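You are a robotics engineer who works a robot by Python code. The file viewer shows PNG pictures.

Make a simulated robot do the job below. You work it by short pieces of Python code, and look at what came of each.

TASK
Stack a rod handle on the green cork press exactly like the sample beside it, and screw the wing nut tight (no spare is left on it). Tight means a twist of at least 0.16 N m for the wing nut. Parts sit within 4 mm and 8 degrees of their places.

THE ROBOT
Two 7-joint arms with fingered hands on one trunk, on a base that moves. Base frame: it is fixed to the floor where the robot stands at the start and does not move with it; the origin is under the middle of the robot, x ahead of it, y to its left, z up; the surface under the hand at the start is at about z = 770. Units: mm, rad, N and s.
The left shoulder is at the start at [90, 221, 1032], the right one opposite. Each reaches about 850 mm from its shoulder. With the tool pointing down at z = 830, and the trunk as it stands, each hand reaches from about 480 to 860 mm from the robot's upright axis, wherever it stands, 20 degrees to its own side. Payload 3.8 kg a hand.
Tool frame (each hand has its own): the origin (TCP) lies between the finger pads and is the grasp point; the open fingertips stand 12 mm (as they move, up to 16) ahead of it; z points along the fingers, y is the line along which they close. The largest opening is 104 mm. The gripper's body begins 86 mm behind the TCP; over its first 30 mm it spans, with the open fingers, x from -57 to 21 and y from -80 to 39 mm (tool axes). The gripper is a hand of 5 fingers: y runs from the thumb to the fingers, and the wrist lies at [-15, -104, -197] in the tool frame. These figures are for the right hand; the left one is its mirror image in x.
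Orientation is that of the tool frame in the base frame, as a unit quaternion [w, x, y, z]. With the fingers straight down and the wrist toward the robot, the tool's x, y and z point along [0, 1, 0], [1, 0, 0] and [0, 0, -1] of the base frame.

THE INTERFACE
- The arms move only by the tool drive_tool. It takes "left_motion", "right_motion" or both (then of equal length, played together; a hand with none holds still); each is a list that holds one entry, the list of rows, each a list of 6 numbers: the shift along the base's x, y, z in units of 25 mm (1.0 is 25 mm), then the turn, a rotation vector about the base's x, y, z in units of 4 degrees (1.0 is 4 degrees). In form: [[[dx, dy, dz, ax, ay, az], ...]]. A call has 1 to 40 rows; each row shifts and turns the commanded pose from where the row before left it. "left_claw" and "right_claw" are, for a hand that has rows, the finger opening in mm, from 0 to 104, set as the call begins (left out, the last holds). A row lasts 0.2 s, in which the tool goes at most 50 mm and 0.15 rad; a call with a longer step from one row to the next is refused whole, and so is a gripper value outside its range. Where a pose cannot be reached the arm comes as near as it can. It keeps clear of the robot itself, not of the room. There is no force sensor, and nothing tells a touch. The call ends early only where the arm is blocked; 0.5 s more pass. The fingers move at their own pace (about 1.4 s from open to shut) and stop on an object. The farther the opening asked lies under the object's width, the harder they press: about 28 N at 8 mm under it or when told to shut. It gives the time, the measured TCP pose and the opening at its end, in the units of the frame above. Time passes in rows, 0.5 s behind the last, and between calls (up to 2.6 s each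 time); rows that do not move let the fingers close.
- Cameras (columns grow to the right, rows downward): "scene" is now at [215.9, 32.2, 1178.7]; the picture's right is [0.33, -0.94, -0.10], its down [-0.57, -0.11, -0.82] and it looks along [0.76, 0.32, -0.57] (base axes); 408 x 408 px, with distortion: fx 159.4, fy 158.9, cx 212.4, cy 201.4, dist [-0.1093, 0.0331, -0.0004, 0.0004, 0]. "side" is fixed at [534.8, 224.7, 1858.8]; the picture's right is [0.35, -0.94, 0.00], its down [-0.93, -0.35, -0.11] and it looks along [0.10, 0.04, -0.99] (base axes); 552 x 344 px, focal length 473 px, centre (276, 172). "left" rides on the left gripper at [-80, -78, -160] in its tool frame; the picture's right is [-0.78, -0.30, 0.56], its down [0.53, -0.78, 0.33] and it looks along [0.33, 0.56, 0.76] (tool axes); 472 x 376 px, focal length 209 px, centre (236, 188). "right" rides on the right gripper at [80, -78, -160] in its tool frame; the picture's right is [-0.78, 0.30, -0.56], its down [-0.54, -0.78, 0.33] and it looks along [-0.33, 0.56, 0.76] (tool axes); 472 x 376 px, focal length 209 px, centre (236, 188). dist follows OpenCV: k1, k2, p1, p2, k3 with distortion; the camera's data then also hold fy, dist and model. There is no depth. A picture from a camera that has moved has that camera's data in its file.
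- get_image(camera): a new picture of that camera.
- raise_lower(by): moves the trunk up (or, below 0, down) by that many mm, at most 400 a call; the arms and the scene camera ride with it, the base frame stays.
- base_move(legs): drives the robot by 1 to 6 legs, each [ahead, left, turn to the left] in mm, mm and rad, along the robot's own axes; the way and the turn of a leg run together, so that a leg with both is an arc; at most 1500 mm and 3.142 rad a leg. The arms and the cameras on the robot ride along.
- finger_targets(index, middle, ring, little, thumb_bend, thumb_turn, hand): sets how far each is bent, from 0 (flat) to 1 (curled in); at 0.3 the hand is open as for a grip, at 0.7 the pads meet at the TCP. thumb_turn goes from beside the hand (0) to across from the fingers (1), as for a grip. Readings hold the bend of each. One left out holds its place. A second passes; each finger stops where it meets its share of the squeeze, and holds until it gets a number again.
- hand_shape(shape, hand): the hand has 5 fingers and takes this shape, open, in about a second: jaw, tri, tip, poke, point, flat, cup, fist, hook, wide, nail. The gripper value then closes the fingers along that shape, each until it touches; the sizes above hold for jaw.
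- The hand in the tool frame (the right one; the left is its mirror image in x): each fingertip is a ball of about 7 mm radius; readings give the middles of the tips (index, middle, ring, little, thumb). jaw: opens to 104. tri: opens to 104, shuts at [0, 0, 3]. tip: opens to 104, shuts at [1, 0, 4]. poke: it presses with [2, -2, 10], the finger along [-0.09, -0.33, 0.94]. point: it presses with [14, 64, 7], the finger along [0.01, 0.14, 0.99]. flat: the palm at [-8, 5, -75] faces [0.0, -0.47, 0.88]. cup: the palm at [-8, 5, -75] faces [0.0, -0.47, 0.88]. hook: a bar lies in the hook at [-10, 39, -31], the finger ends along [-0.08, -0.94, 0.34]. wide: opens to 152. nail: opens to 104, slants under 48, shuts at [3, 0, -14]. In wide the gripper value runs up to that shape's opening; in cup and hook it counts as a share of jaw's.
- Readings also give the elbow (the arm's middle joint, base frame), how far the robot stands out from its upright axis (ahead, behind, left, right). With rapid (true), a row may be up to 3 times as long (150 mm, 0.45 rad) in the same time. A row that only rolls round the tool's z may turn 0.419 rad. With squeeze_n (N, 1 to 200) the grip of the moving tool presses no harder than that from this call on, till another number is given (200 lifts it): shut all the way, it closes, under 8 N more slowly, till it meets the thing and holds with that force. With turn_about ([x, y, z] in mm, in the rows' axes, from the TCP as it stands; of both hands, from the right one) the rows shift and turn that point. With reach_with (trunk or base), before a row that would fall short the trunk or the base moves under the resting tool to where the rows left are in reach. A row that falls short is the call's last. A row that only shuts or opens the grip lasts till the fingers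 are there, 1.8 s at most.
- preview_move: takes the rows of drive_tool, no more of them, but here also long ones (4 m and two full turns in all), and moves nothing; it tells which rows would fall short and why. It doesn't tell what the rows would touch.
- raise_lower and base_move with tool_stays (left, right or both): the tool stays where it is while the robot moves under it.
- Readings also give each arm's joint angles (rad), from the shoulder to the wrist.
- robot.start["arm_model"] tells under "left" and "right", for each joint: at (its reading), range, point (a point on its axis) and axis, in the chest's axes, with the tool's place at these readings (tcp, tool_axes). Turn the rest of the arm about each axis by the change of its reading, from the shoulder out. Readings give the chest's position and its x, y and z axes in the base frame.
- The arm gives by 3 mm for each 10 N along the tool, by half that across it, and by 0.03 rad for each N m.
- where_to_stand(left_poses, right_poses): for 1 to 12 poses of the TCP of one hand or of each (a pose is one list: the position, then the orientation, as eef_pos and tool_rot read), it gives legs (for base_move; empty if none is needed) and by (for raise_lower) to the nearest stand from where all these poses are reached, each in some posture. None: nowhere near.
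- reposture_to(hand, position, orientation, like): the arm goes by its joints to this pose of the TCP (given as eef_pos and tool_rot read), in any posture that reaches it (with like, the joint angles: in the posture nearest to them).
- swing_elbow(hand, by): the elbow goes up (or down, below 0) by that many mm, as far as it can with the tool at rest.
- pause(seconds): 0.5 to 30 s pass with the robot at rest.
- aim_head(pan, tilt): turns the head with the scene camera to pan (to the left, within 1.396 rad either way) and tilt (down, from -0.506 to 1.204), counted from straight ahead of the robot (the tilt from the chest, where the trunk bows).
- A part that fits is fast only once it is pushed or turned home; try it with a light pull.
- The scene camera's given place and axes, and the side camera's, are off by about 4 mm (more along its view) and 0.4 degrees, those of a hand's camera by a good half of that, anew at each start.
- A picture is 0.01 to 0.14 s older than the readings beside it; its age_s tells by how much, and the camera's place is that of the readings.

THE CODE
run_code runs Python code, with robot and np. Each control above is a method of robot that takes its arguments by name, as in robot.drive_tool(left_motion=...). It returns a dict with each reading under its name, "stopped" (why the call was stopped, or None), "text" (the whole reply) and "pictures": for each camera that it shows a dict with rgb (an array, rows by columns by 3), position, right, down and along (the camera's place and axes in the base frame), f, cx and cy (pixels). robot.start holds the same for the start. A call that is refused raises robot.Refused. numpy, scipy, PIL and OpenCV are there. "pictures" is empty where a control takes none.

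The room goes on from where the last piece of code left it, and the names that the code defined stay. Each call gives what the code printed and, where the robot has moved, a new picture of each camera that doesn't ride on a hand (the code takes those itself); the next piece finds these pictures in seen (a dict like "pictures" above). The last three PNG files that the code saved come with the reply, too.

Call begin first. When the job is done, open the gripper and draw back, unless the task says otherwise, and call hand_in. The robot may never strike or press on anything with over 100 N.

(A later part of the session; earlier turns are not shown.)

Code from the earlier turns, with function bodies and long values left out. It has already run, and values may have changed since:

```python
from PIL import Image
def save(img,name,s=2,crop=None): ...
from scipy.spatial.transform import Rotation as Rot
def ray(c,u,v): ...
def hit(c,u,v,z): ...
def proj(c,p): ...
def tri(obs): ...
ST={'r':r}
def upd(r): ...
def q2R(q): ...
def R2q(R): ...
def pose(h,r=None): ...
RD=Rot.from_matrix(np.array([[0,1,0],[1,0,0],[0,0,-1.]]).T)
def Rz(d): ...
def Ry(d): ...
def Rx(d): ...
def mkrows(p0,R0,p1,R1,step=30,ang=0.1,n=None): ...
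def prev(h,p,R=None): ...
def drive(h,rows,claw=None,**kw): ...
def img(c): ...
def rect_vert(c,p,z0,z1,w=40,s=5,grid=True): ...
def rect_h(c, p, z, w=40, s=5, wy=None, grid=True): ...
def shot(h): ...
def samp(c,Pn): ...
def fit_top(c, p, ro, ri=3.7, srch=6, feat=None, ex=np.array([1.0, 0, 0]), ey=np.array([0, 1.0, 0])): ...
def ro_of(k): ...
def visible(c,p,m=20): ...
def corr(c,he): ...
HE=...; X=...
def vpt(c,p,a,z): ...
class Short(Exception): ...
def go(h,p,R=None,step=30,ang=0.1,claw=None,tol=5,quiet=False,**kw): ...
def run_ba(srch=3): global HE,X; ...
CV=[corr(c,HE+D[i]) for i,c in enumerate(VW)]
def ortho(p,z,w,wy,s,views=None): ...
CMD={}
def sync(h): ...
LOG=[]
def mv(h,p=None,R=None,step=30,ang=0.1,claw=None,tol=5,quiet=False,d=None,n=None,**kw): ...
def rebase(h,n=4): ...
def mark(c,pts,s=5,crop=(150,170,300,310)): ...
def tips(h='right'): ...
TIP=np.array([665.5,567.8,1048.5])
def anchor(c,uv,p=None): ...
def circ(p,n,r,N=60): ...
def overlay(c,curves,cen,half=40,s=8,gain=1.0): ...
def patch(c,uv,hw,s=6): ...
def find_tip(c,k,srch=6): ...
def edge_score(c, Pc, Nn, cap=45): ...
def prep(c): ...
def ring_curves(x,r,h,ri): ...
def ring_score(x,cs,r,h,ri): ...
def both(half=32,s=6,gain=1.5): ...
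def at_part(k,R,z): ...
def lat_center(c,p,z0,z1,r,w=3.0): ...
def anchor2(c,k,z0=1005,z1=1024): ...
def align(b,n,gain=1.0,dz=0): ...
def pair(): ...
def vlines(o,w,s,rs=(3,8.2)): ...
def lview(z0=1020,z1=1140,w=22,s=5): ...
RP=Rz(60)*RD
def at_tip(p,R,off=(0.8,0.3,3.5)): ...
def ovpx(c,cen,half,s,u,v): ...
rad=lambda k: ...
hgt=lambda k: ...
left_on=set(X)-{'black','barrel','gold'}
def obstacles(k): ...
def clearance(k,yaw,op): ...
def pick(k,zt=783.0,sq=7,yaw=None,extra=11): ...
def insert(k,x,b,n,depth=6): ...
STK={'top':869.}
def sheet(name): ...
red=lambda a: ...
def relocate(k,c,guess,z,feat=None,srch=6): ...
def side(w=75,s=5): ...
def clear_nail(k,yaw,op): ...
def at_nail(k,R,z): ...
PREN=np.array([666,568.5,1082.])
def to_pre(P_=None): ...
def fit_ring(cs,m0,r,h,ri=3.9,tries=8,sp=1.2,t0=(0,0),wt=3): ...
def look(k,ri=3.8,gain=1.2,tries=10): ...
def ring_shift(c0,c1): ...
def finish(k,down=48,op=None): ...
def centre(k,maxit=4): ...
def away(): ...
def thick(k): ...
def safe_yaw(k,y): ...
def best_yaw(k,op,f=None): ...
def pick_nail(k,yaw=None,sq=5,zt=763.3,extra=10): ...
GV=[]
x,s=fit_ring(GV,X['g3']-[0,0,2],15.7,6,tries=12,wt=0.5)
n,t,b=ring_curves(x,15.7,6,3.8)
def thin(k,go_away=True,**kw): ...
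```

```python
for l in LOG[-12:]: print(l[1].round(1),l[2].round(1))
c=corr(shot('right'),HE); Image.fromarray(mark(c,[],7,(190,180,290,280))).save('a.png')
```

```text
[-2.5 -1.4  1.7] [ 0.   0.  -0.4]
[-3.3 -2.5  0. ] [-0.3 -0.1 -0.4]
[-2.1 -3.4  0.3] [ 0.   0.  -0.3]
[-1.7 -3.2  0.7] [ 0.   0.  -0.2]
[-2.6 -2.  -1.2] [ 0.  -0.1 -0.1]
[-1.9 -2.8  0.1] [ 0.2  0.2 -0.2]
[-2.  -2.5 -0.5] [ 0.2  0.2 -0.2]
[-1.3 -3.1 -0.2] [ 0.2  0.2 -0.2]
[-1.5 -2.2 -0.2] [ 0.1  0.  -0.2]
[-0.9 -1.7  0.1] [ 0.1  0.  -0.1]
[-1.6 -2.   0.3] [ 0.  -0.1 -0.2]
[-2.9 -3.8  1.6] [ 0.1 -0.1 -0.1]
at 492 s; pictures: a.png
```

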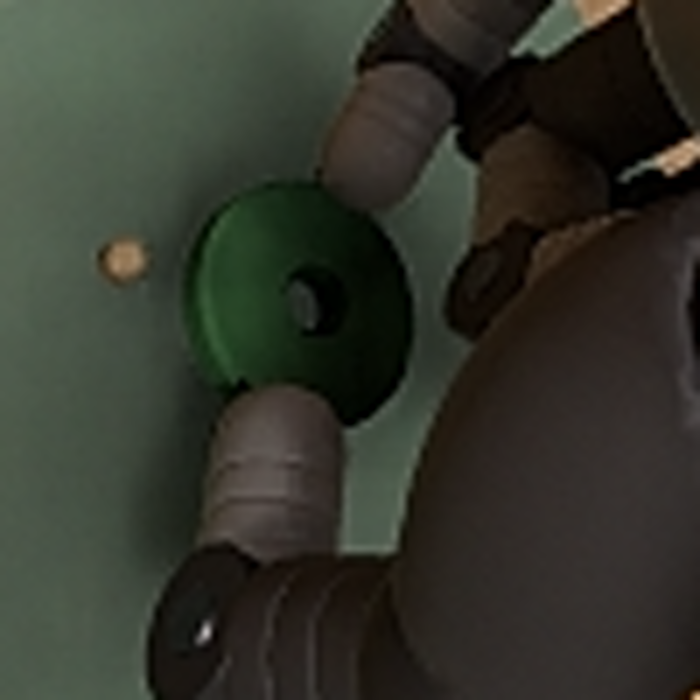

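```python
p,R=CMD['right']; CMD['right']=(p-LOG[-1][1],Rot.from_rotvec(-np.radians(LOG[-1][2]))*R)
mv.__defaults__=(None,None,30,0.1,None,7,False,None,None)
k='g3'; left_on.discard(k)
mv('right',d=[0,0,80],step=15)
def place_thin(k):
    to_pre(PREN); ST['mt']=np.array([1.5,0,-7.5]); ST['wt']=1
    x,b,n,ok=centre(k)
    Image.fromarray(ST['ov']).save('b.png')
    if not ok: raise Short('not centred')
    if insert(k,x,b,n,depth=5): finish(k,7,2*rad(k)+10); sheet('c.png')
    else: Image.fromarray(np.hstack(ST['ins'])).save('c.png'); raise Short('check insertion')
place_thin(k)
```

```text
right cmd [784.6 124.8 859.5] err [-4.3 -1.8 -0.2] ang [ 0.1 -0.1 -0.2] w 25.5
(0.9, -0.45, 5.9) (0.97, -0.3, 4.9) [ 1.6 -0.6  0.8] [-0.5 -1.6 -0.3]
 ring [ 662.4  568.  1092.5   -2.9    0.9] score 8122 bottom-tip [-2.9  0.1 41. ] vs prior [-2.3 -1.3  3. ]
right cmd [ 668.9  568.4 1082. ] err [-3.9 -0.9  1.3] ang [ 0.1  0.1 -0.1] w 25.5
(0.89, -0.32, 5.9) (0.97, -0.3, 4.8) [ 1.8 -0.4  0.9] [-0.8 -2.  -0.1]
 ring [ 664.6  567.6 1091.8   -2.8    0. ] score 8475 bottom-tip [-0.7 -0.2 40.3] vs prior [-0.7 -0.2 -0.7]
right cmd [ 669.6  568.6 1050.7] err [-2.2 -2.   0.6] ang [ 0.1 -0.  -0.1] w 25.5
 shift px [0. 0.] 0.98 arm give [ 0.   0.1 -0.1]
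at 508 s; pictures: scene, side, b.png, c.png
```

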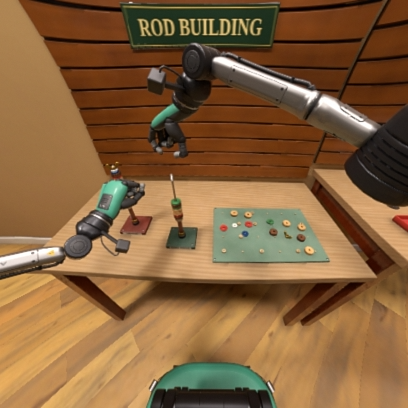

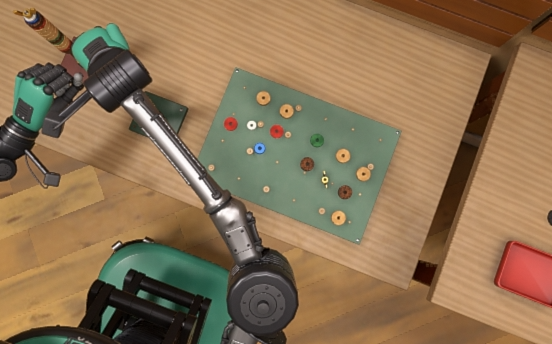

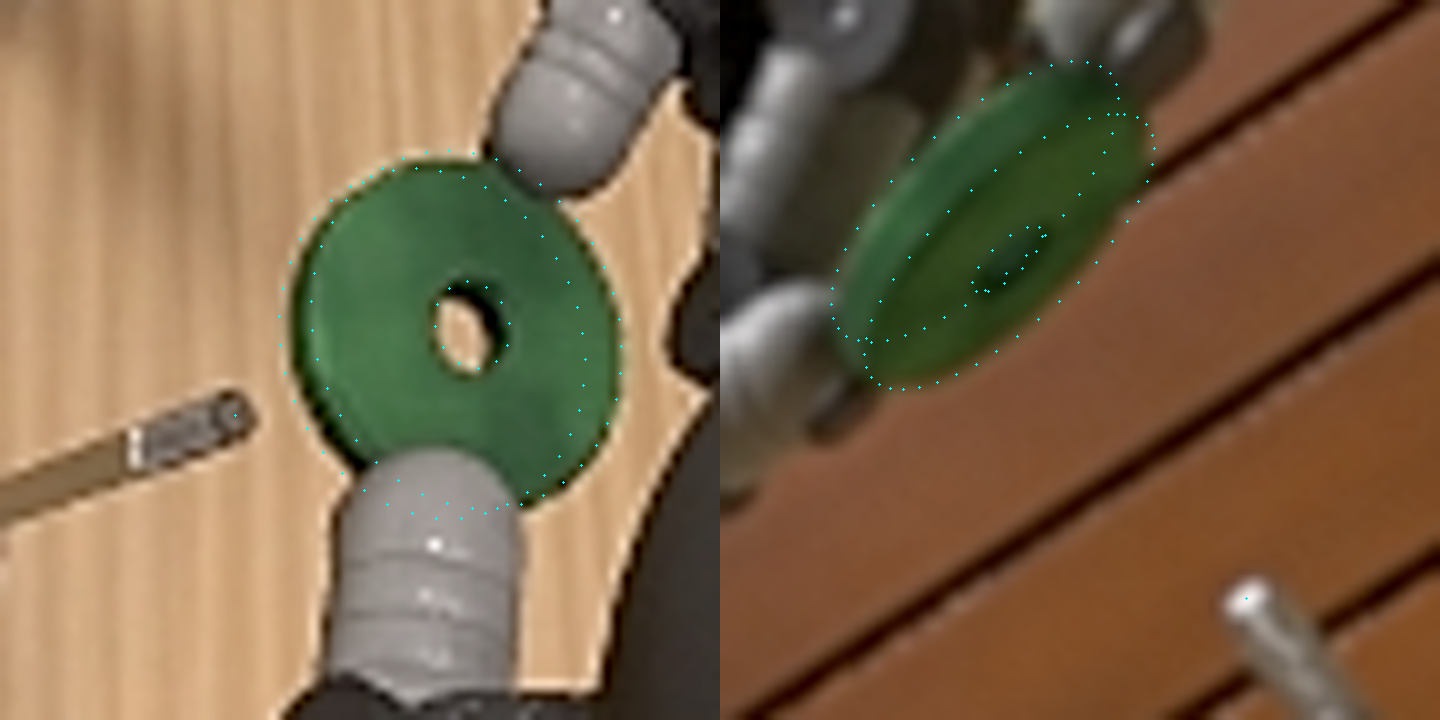

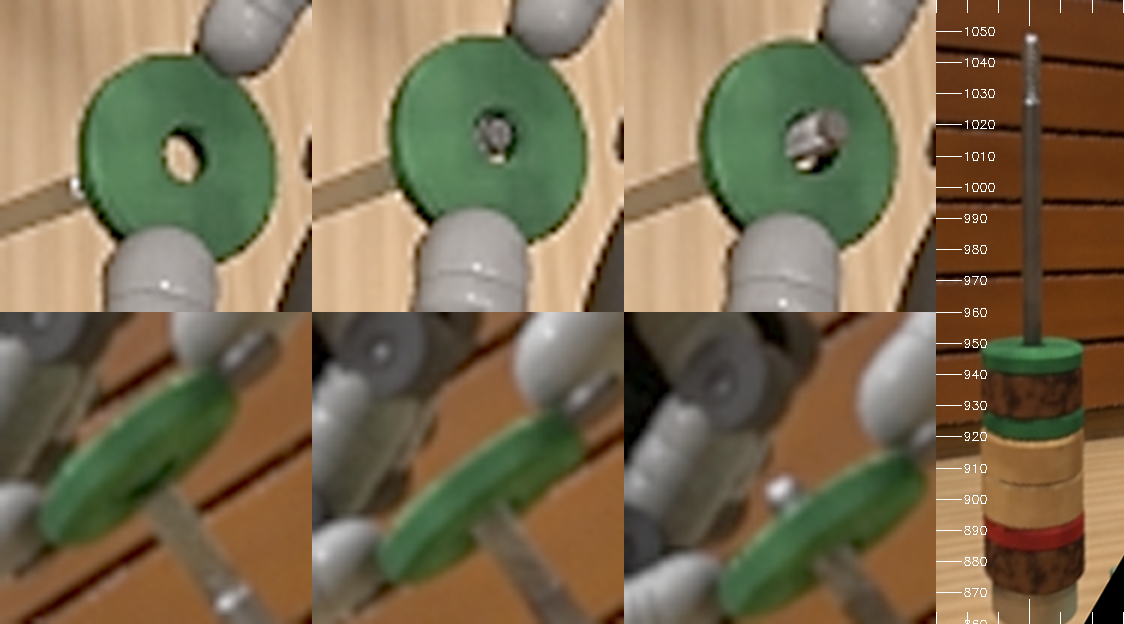

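```python
print(rebase('right',8)); PRE=np.array([664.8,567.8,1100.]); PREN=np.array([666,567.5,1081.])
thick('c2'); sheet('a.png')
thick('c3'); Image.fromarray(ST['pk']).save('b.png')
```

```text
[-2.03228637 -1.93493382  0.13587495]
c2 yaw 15 clear 7.6
bias [-0.7 -0.9 -0.2] last [0.  1.1 1. ] w 26.8 tips [[8.7, 18.3, 3.9], [-8.9, 19.4, 3.9], [1.0, -21.3, 3.3]]
(0.93, -0.22, 5.9) (0.96, -0.3, 4.9) [ 2.  -0.1  1. ] [-0.7 -1.7 -0. ]
 ring [ 665.5  568.9 1095.4    1.     0.9] score 8490 bottom-tip [-0.1  1.  40.6] vs prior [ 1.  -0.2  1.7]
right cmd [ 664.9  566.8 1100. ] err [0.8 1.4 1.1] ang [-0.1 -0.2 -0.3] w 25.8
(0.94, -0.2, 5.9) (0.95, -0.3, 4.9) [1.  0.  0.5] [-0.7 -2.  -0.2]
 ring [ 665.4  567.7 1094.7    0.5    0.7] score 8441 bottom-tip [-0.2 -0.1 40. ] vs prior [-0.2 -0.2 -0.6]
right cmd [ 665.1  566.9 1069. ] err [ 0.6  0.7 -0.9] ang [-0.2 -0.3 -0.3] w 25.9
 shift px [0. 0.] 0.92 arm give [-0.5 -0.5  0.5]
c3 yaw 30 clear 7.2
bias [0.5 0.6 1.6] last [ 0.9 -0.5 -0.8] w 26.5 tips [[9.4, 17.2, 4.6], [-8.0, 18.0, 4.0], [0.3, -23.3, 2.9]]
(0.92, -0.17, 5.9) (0.95, -0.3, 4.9) [ 2.3 -0.3  1.1] [-0.7 -1.9 -0.1]
 ring [ 664.8  566.8 1096.1   -0.4   -2.2] score 8380 bottom-tip [-0.7 -0.8 41.4] vs prior [ 0.4 -2.4  2.4]
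right cmd [ 665.5  568.6 1100. ] err [-0.7 -0.7  1.6] ang [-0.2 -0.4 -0. ] w 26.7
(0.92, -0.1, 6.1) (0.96, -0.3, 5.0) [ 2.  -0.9  0.9] [-0.7 -1.9 -0.1]
 ring [ 664.9  567.4 1096.5   -0.4   -2. ] score 8521 bottom-tip [-0.5 -0.2 41.8] vs prior [-0.5 -0.2  0.4]
right cmd [ 666.   568.8 1067.2] err [1.2 0.7 1.3] ang [-0.2 -0.3 -0. ] w 26.7
 shift px [0. 0.] 0.93 arm give [-0.3  0.4 -0. ]
at 562 s; pictures: scene, side, a.png, c.png, b.png
```

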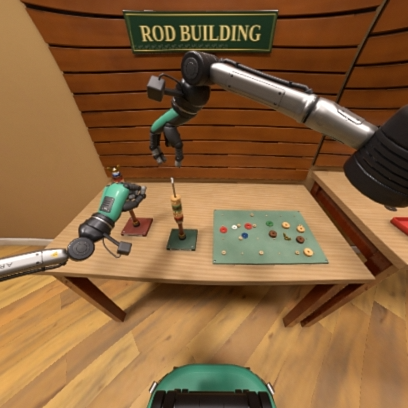

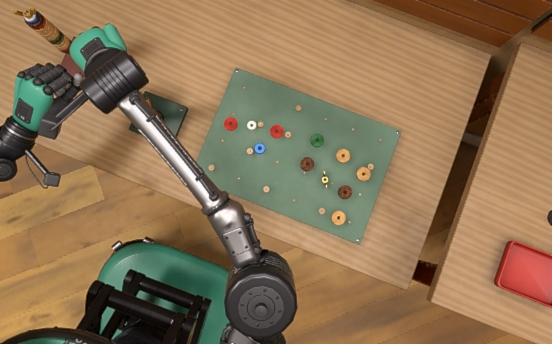

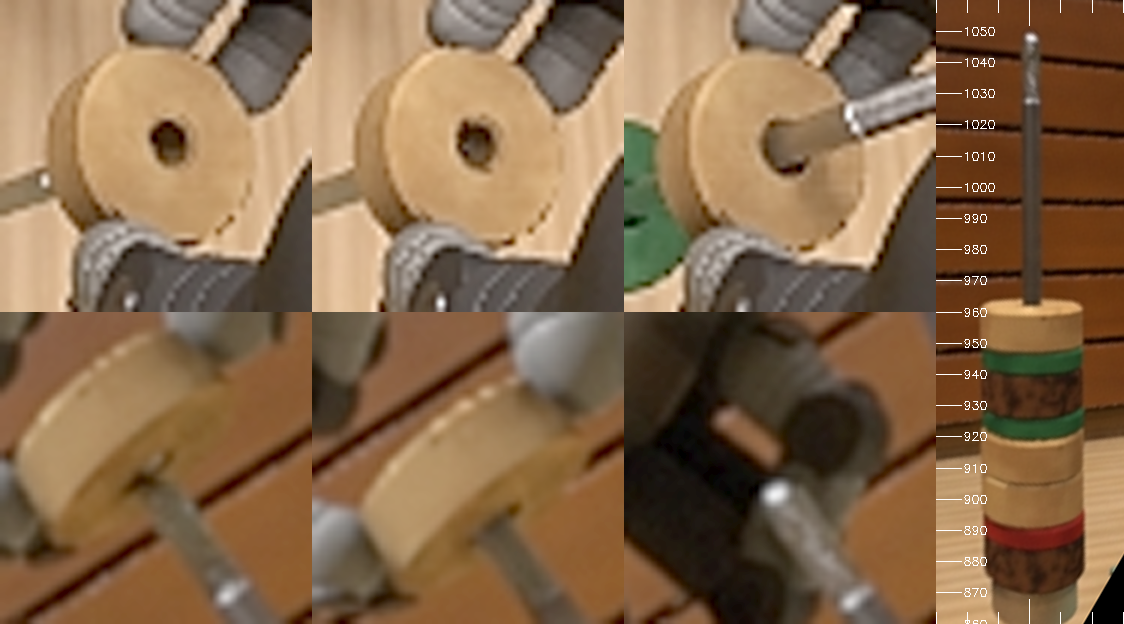

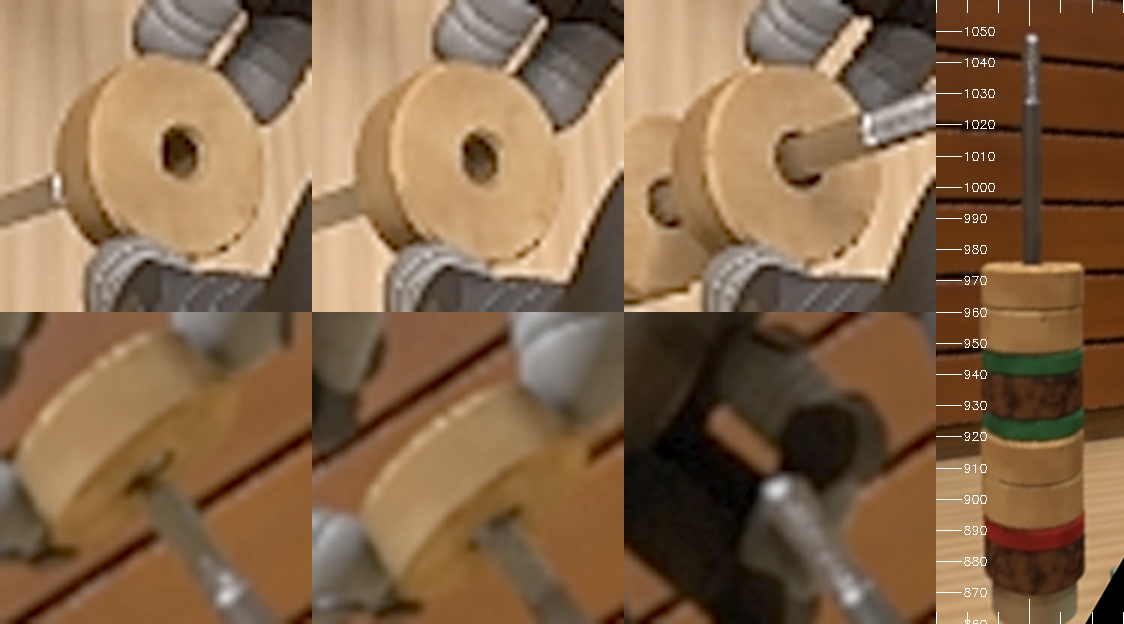

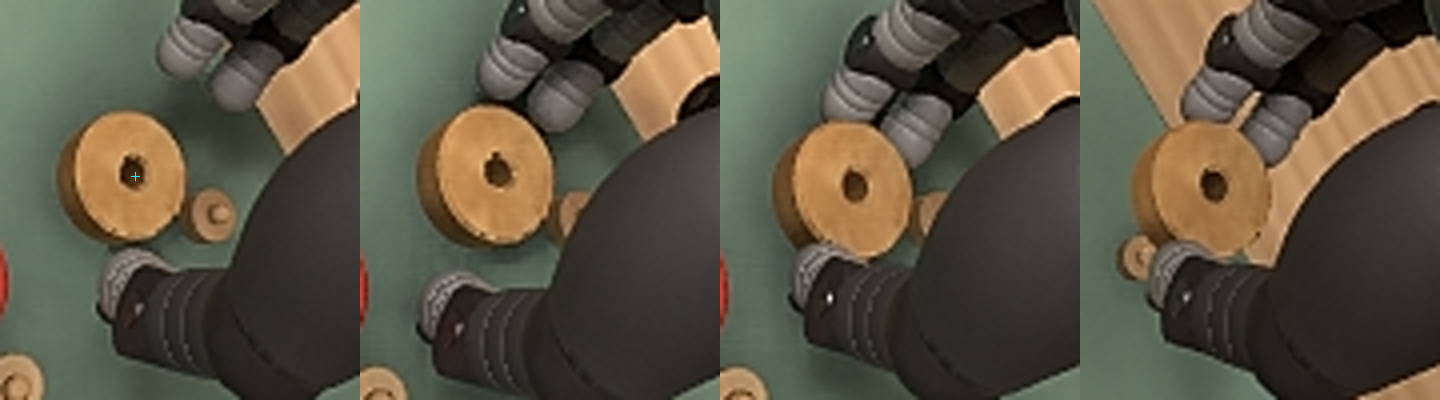

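```python
STK['top']=975.
RSH=np.array([1.9,-0.5,0.9])
def anchor2(c,k):
    u,s=find_tip(c,k,4)
    if k=='l':
        cA=anchor(c,u) if s>0.75 else dict(c,position=c['position']+np.array([-0.7,-1.9,-0.15])); a,wd,e=lat_center(cA,TIP,1030,1044,2.9,1.7); a=-0.3
    else:
        cA=anchor(c,u)
        if s<0.7 or np.linalg.norm(cA['position']-c['position']-RSH)>2.4: cA=dict(c,position=c['position']+RSH); s=-s
        a,wd,e=lat_center(cA,TIP,1030,1045,2.8,1.7)
        if not 4.8<wd<6.8: a=0
    cA['position']=cA['position']-a*e
    return cA,(round(s,2),round(float(a),2),round(float(wd),1))
thick('c5'); sheet('a.png')
thick('c7')
```

```text
c5 yaw 15 clear 15.4
bias [ 1.6 -1.2  0.8] last [-1.2 -0.1  1. ] w 26.6 tips [[8.7, 21.8, 4.2], [-9.0, 22.0, 4.1], [0.3, -18.9, 3.0]]
(0.97, -0.19, 6.0) (0.96, -0.3, 4.2) [ 1.5 -0.5  0.7] [-0.6 -1.8 -0.2]
 ring [ 668.4  568.  1094.4    1.2   -1.4] score 8192 bottom-tip [ 2.7  0.3 39.7] vs prior [ 3.9 -1.2  0.7]
right cmd [ 662.1  567.5 1100. ] err [ 1.  -1.3  0. ] ang [-0.3  0.1 -0.5] w 25.6
(0.9, -0.13, 6.0) (0.96, -0.3, 3.0) [ 1.2 -0.8  0.5] [-0.6 -1.8 -0.2]
 ring [ 665.5  567.6 1094.5    0.6   -1.9] score 8429 bottom-tip [-0.1  0.  39.8] vs prior [-0.1 -0.   0.1]
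right cmd [ 662.1  567.5 1069.2] err [ 1.5 -1.9 -0.7] ang [-0.3  0.1 -0.5] w 25.6
 shift px [0. 0.] 0.95 arm give [-1.   0.2  0.6]
c7 yaw 5 clear 7.6
bias [ 1.  -1.2  0.3] last [-0.2  0.   0.2] w 23.1 tips [[9.1, 16.9, 5.3], [-7.8, 19.0, 4.5], [-1.3, -24.0, 2.7]]
(0.96, -0.25, 6.0) (0.97, -0.3, 3.0) [ 0.7 -1.6  0.1] [-0.7 -2.  -0.2]
 ring [ 666.1  564.6 1096.3    0.7   -2.1] score 8197 bottom-tip [ 0.5 -2.9 41.6] vs prior [ 1.6 -4.5  2.6]
right cmd [ 664.3  570.7 1100. ] err [ 0.2 -1.9  0.9] ang [-0.3  0.1 -0.1] w 24.1
(0.92, -0.1, 6.0) (0.96, -0.3, 2.7) [1.5 0.6 0.8] [-0.7 -1.9 -0.1]
 ring [ 665.3  567.8 1095.8    0.3   -2.4] score 8598 bottom-tip [-0.3  0.3 41.1] vs prior [-0.3  0.2 -0.5]
right cmd [ 664.6  570.5 1067.9] err [ 1.4 -2.9 -0.6] ang [-0.2  0.1 -0.1] w 24.0
 shift px [-0.3  0. ] 0.9 arm give [ 1.   0.  -0.5]
at 618 s; pictures: scene, side, a.png, b.png, c.png
```

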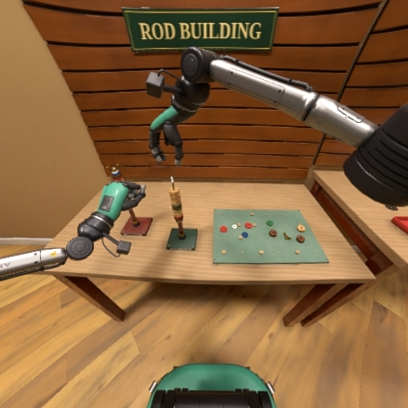

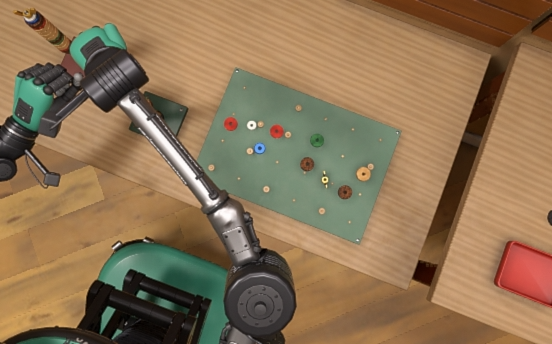

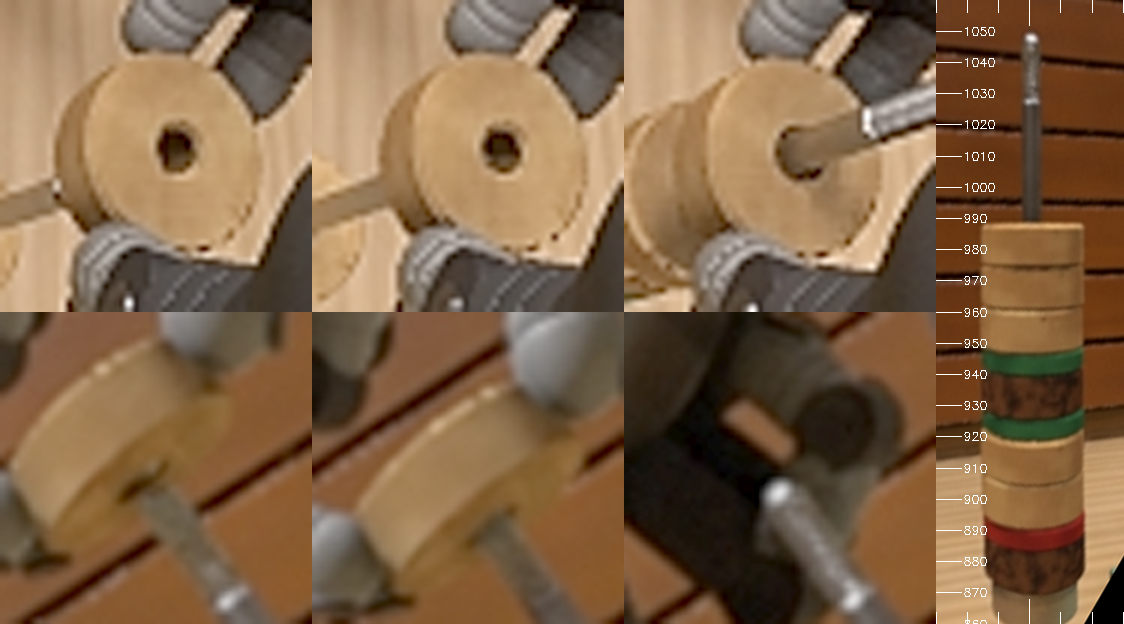

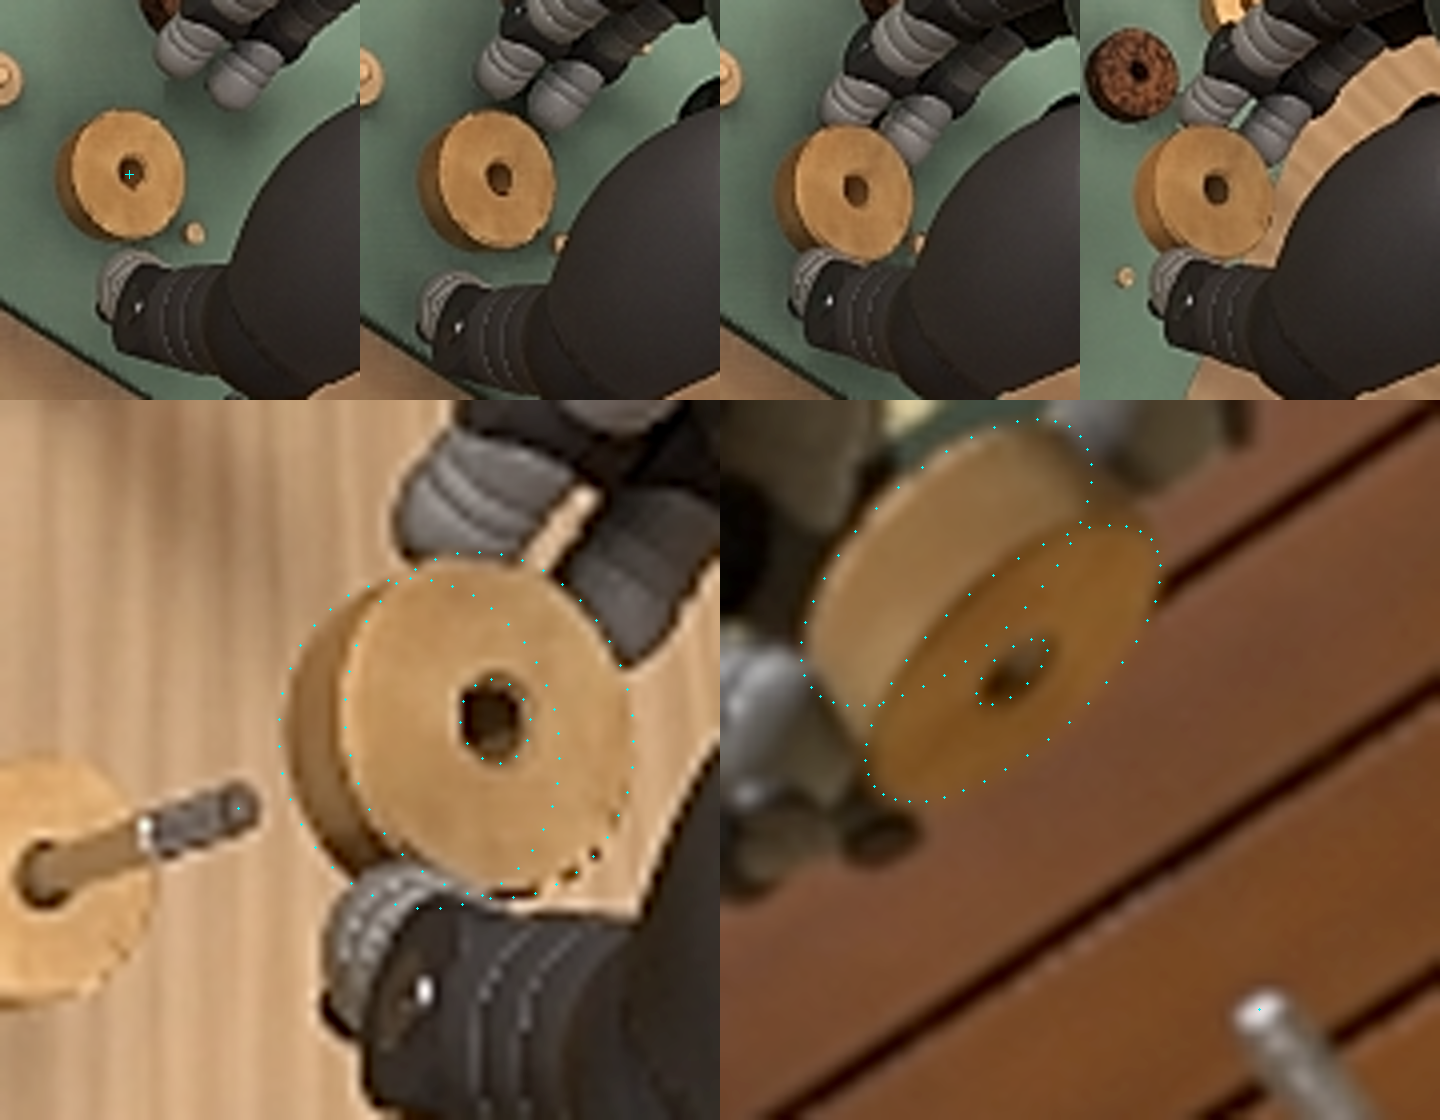

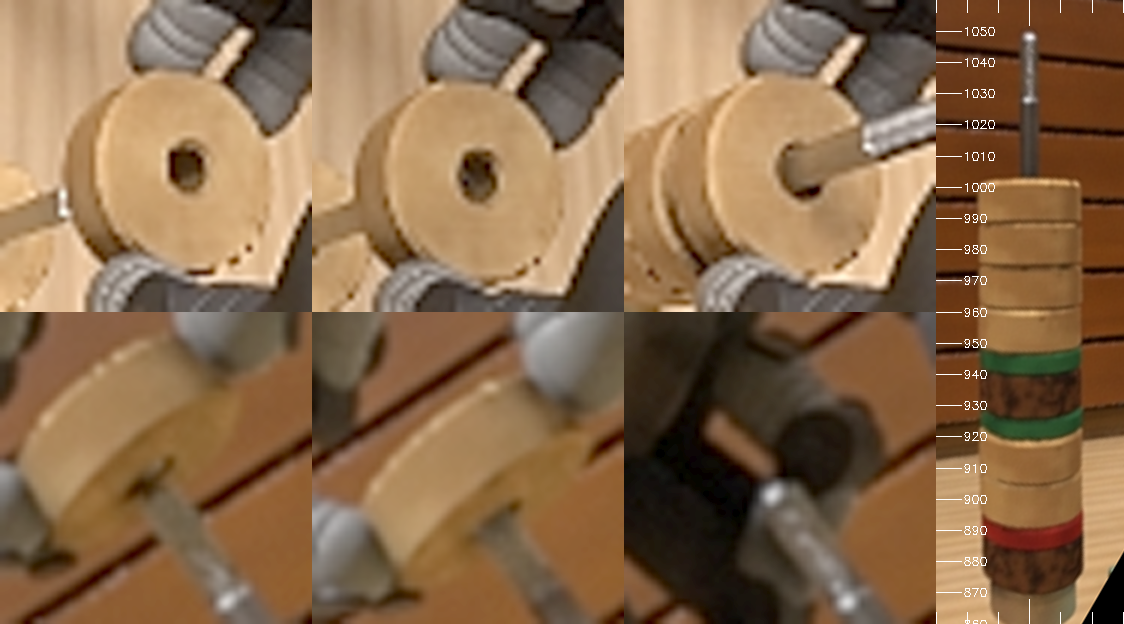

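```python
X['r2']=np.array([731.4,298.1,776.5]); X['blue']=np.array([680.8,320.6,777]); X['white']=np.array([725.1,357.6,776])
sv=set(left_on)
for rem in ('r1','r2'):
    left_on.clear(); left_on.update(sv); print(rem,[int(clear_nail(rem,y,42)) if safe_yaw(rem,y) else None for y in range(-70,76,10)])
    left_on.discard(rem)
    print('  blue',[int(clear_nail('blue',y,35)) if safe_yaw('blue',y) else None for y in range(-70,76,10)])
    left_on.discard('blue')
    print('  white',[int(clear_nail('white',y,32)) if safe_yaw('white',y) else None for y in range(-70,76,10)])
left_on.clear(); left_on.update(sv)
```

```text
r1 [None, None, None, None, None, None, None, -10, -6, -2, 1, 5, 8, 12, 11]
  blue [-7, -11, -13, -9, -10, -11, -6, 0, 0, -2, -1, -4, -1, 1, -2]
  white [None, None, -9, -6, -3, 0, 2, 4, 5, 4, 7, 7, 5, 2, 0]
r2 [-7, -2, 1, -3, -10, -10, -5, 2, 10, 13, 10, 7, 3, 0, -4]
  blue [-7, -11, -13, -9, -5, -1, 1, 4, 0, -2, -1, -4, -1, 1, -2]
  white [None, None, -9, -6, -3, 0, 2, 4, 5, 4, 7, 7, 5, 2, 0]
at 618 s; pictures: none, as the robot has not moved
```

```python
thin('r2',yaw=20)
```

```text
r2 yaw 20 clear 13.9
bias [ 1.9 -1.7  0.7] z 762.8 w 24.7 tips [[1.9, 19.0, -13.3], [2.2, -22.9, -13.7]]
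(0.92, -0.29, 6.1) (0.95, -0.3, 2.4) [ 1.5 -0.2  0.8] [-0.8 -2.5 -0.6]
 ring [ 667.4  565.1 1089.9   -6.    -1.6] score 8299 bottom-tip [ 2.2 -2.6 38.5] vs prior [ 2.7 -3.2  1.4]
right cmd [ 663.3  570.  1081.1] err [ 0.7 -1.2 -0.3] ang [-0.1 -0.4  0.1] w 24.6
(0.89, -0.17, 5.9) (0.97, -0.3, 2.3) [ 1.2 -0.3  0.5] [-0.7 -2.4 -0.8]
 ring [ 664.8  567.3 1091.3   -0.2    0.1] score 8795 bottom-tip [-0.7 -0.5 39.8] vs prior [-0.6 -0.5  1.3]
right cmd [ 664.   570.5 1050.3] err [ 2.4 -2.6 -1.6] ang [ 0.  -0.4  0.1] w 24.6
 shift px [0. 0.] 0.99 arm give [-0.7 -0.8  1.5]
at 648 s; pictures: scene, side, b.png, c.png
```

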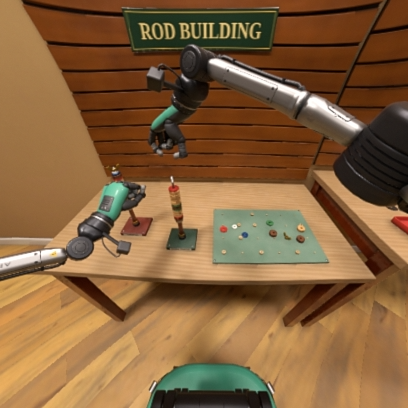

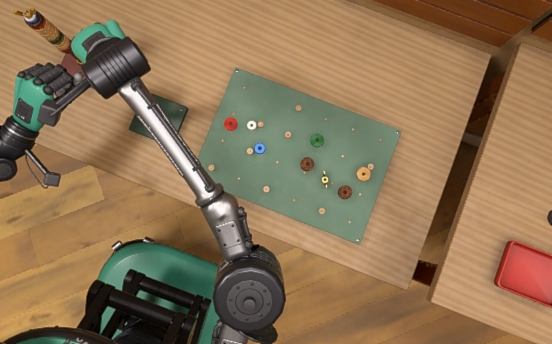

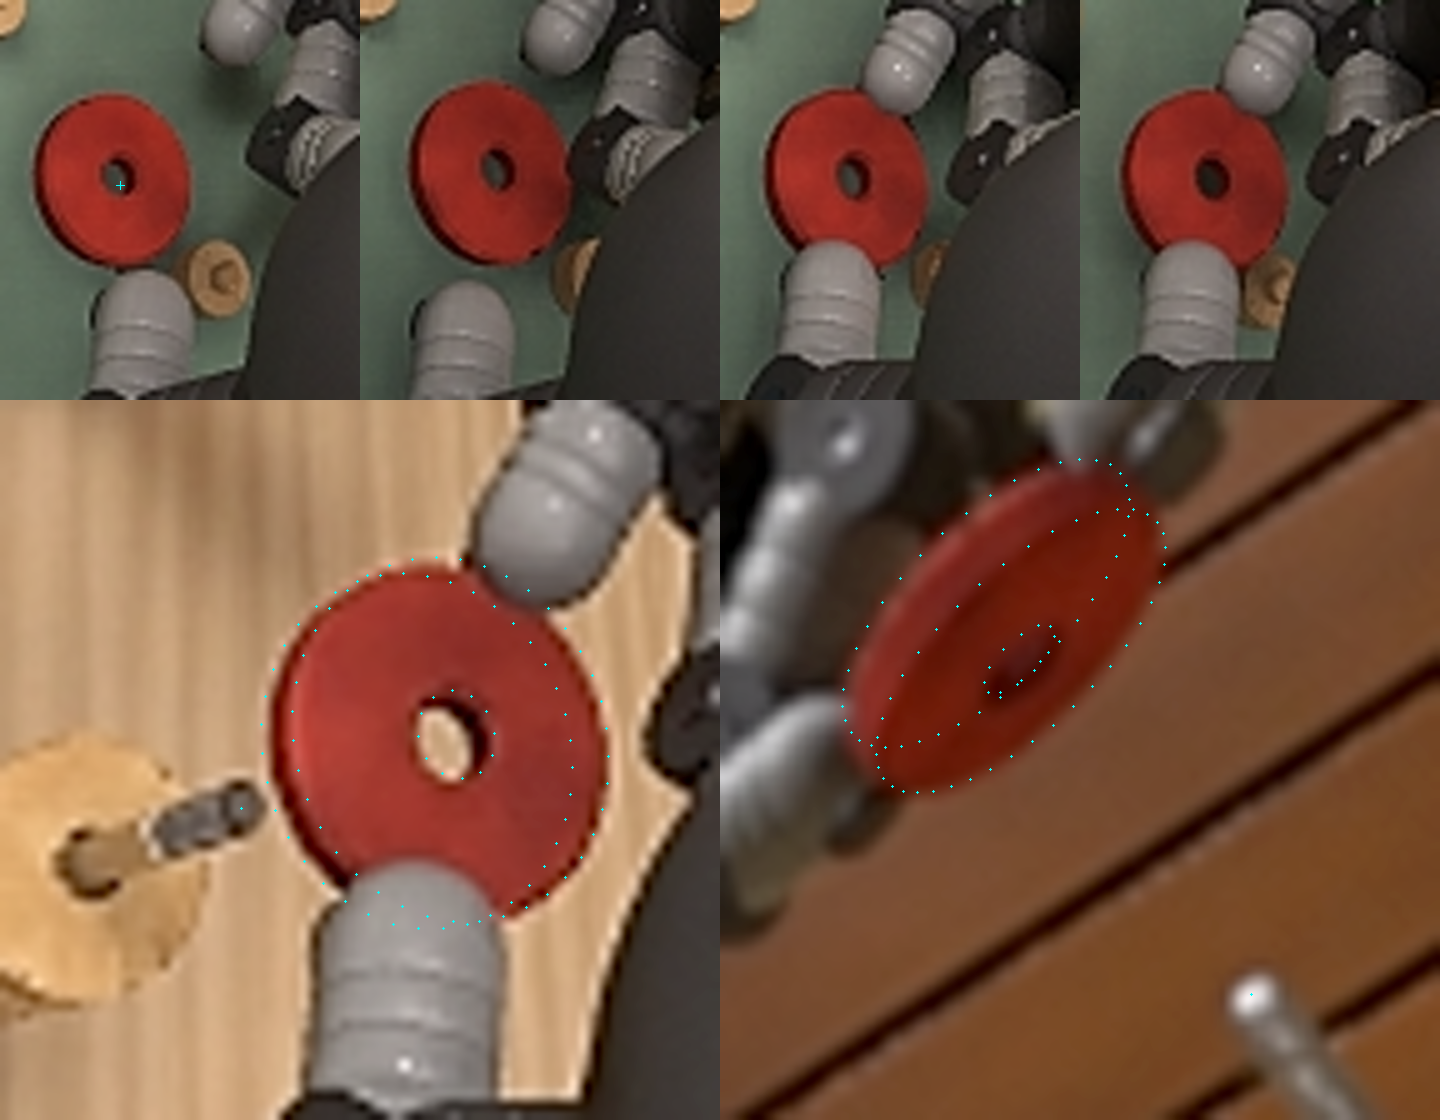

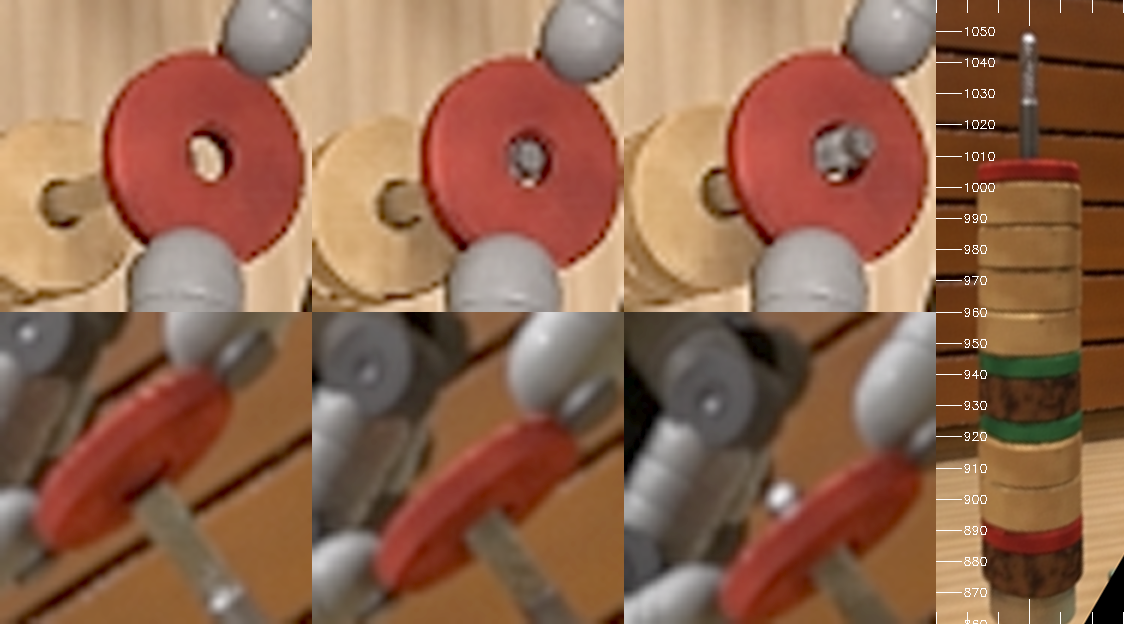

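```python
print(rebase('right',8)); STK['top']=1007.5
thick('b4')
```

```text
[ 1.95571635 -2.37042261  0.4061663 ]
b4 yaw 15 clear 9.6
bias [ 0.5  0.  -0.4] last [-0.1  0.1  0.2] w 26.1 tips [[8.9, 19.8, 4.2], [-9.4, 19.9, 4.1], [0.5, -21.9, 2.6]]
(0.77, -0.17, 6.2) (0.96, -0.3, 2.8) [ 2.  -1.   0.9] [-0.9 -2.6 -0.2]
 ring [ 666.1  569.1 1094.6   -0.1   -0.9] score 8900 bottom-tip [ 0.6  1.4 39.8] vs prior [ 1.7 -0.1  0.9]
right cmd [ 664.2  566.4 1100. ] err [1.7 1.  0.2] ang [ 0.   0.1 -0.1] w 25.2
(0.75, -0.34, 6.3) (0.96, -0.3, 2.8) [ 2.2 -0.4  1. ] [-1.  -2.5 -0. ]
 ring [ 666.3  568.1 1094.5   -0.1   -0.5] score 8995 bottom-tip [ 0.8  0.3 39.7] vs prior [ 0.8  0.4 -0.1]
right cmd [ 663.4  566.1 1069.3] err [ 1.8  1.4 -2.3] ang [ 0.   0.1 -0.1] w 25.2
 shift px [0. 0.] 0.99 arm give [-0.3  0.6 -0.9]
at 677 s; pictures: scene, side, b.png, c.png
```

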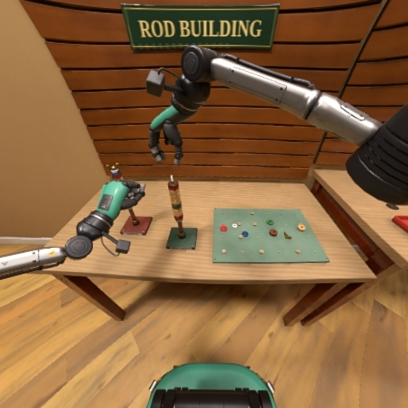

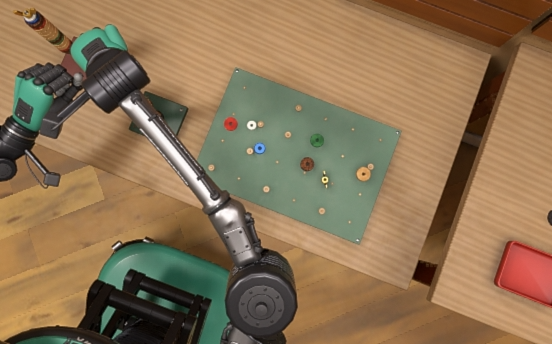

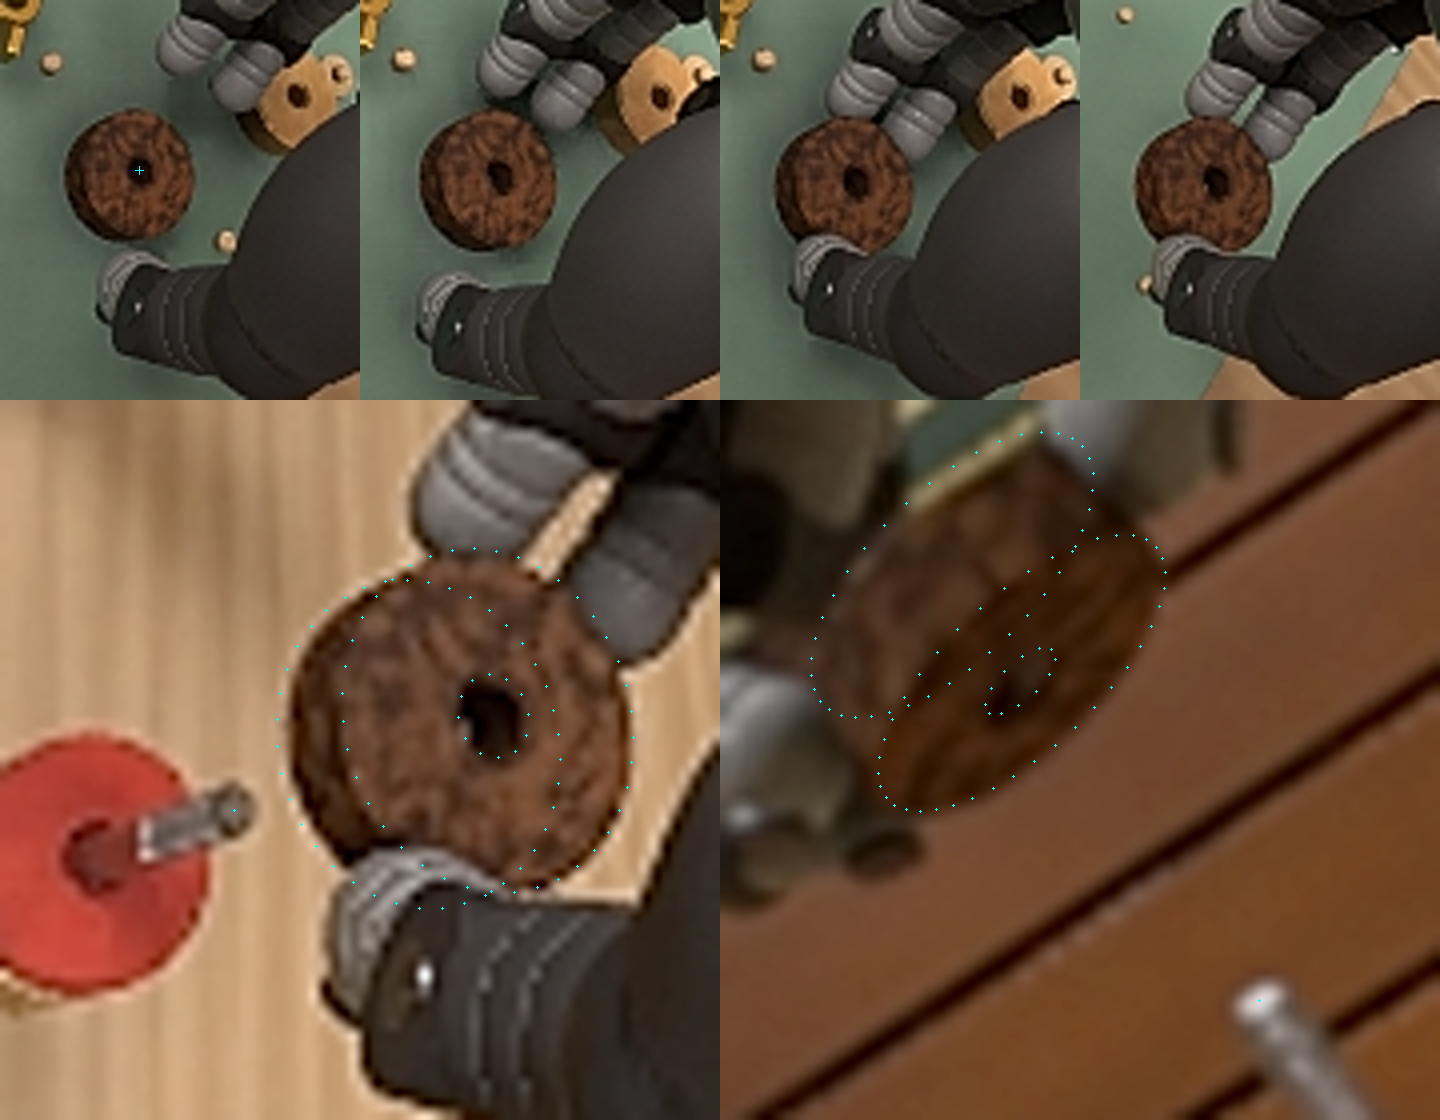

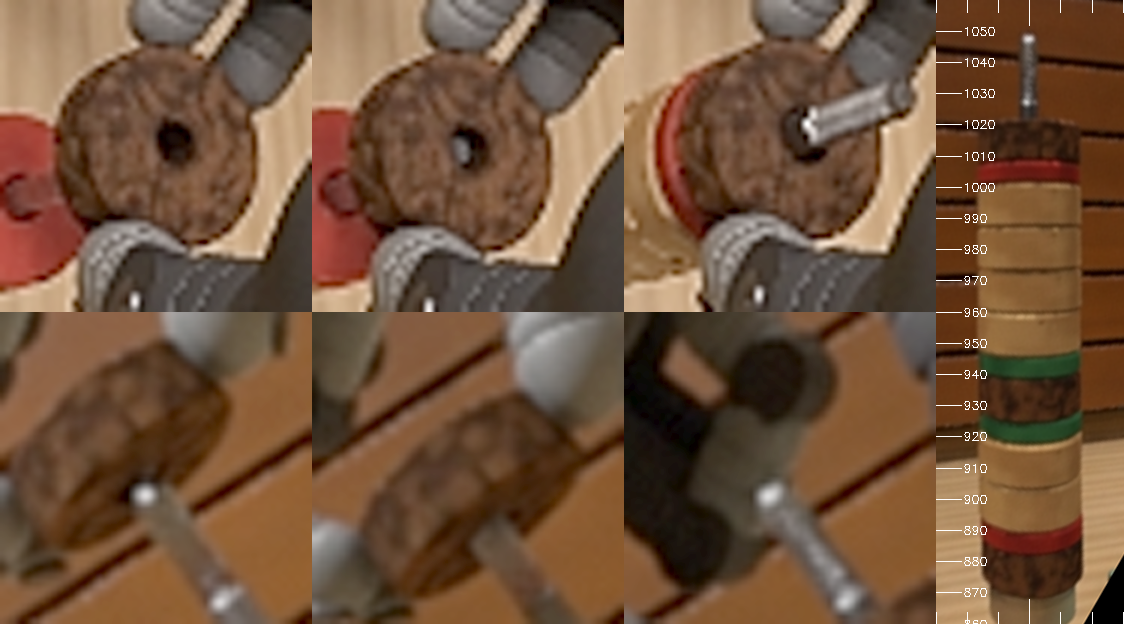

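```python
mv('right',PREN+[0,0,5],RP)
c=corr(shot('right'),HE); c['position']=c['position']+RSH; CT=c
Image.fromarray(overlay(c,[TIP,circ(TIP,[0,0,1],3,12)],TIP,16,25)).save('a.png'); print(proj(c,TIP),(proj(c,TIP)-16).astype(int))
away(); pick_nail('blue',yaw=0,extra=9); Image.fromarray(ST['pk']).save('b.png')
```

```text
right cmd [ 666.   567.5 1086. ] err [1.  1.8 0.5] ang [ 0.   0.1 -0.1] w 42.6
[207.67880928 233.97529422] [191 217]
blue yaw 0 clear 4.6
bias [ 0.8  1.6 -0. ] z 763.9 w 22.0 tips [[2.0, 17.9, -13.9], [1.3, -19.1, -14.5]]
at 692 s; pictures: scene, side, a.png, b.png
```

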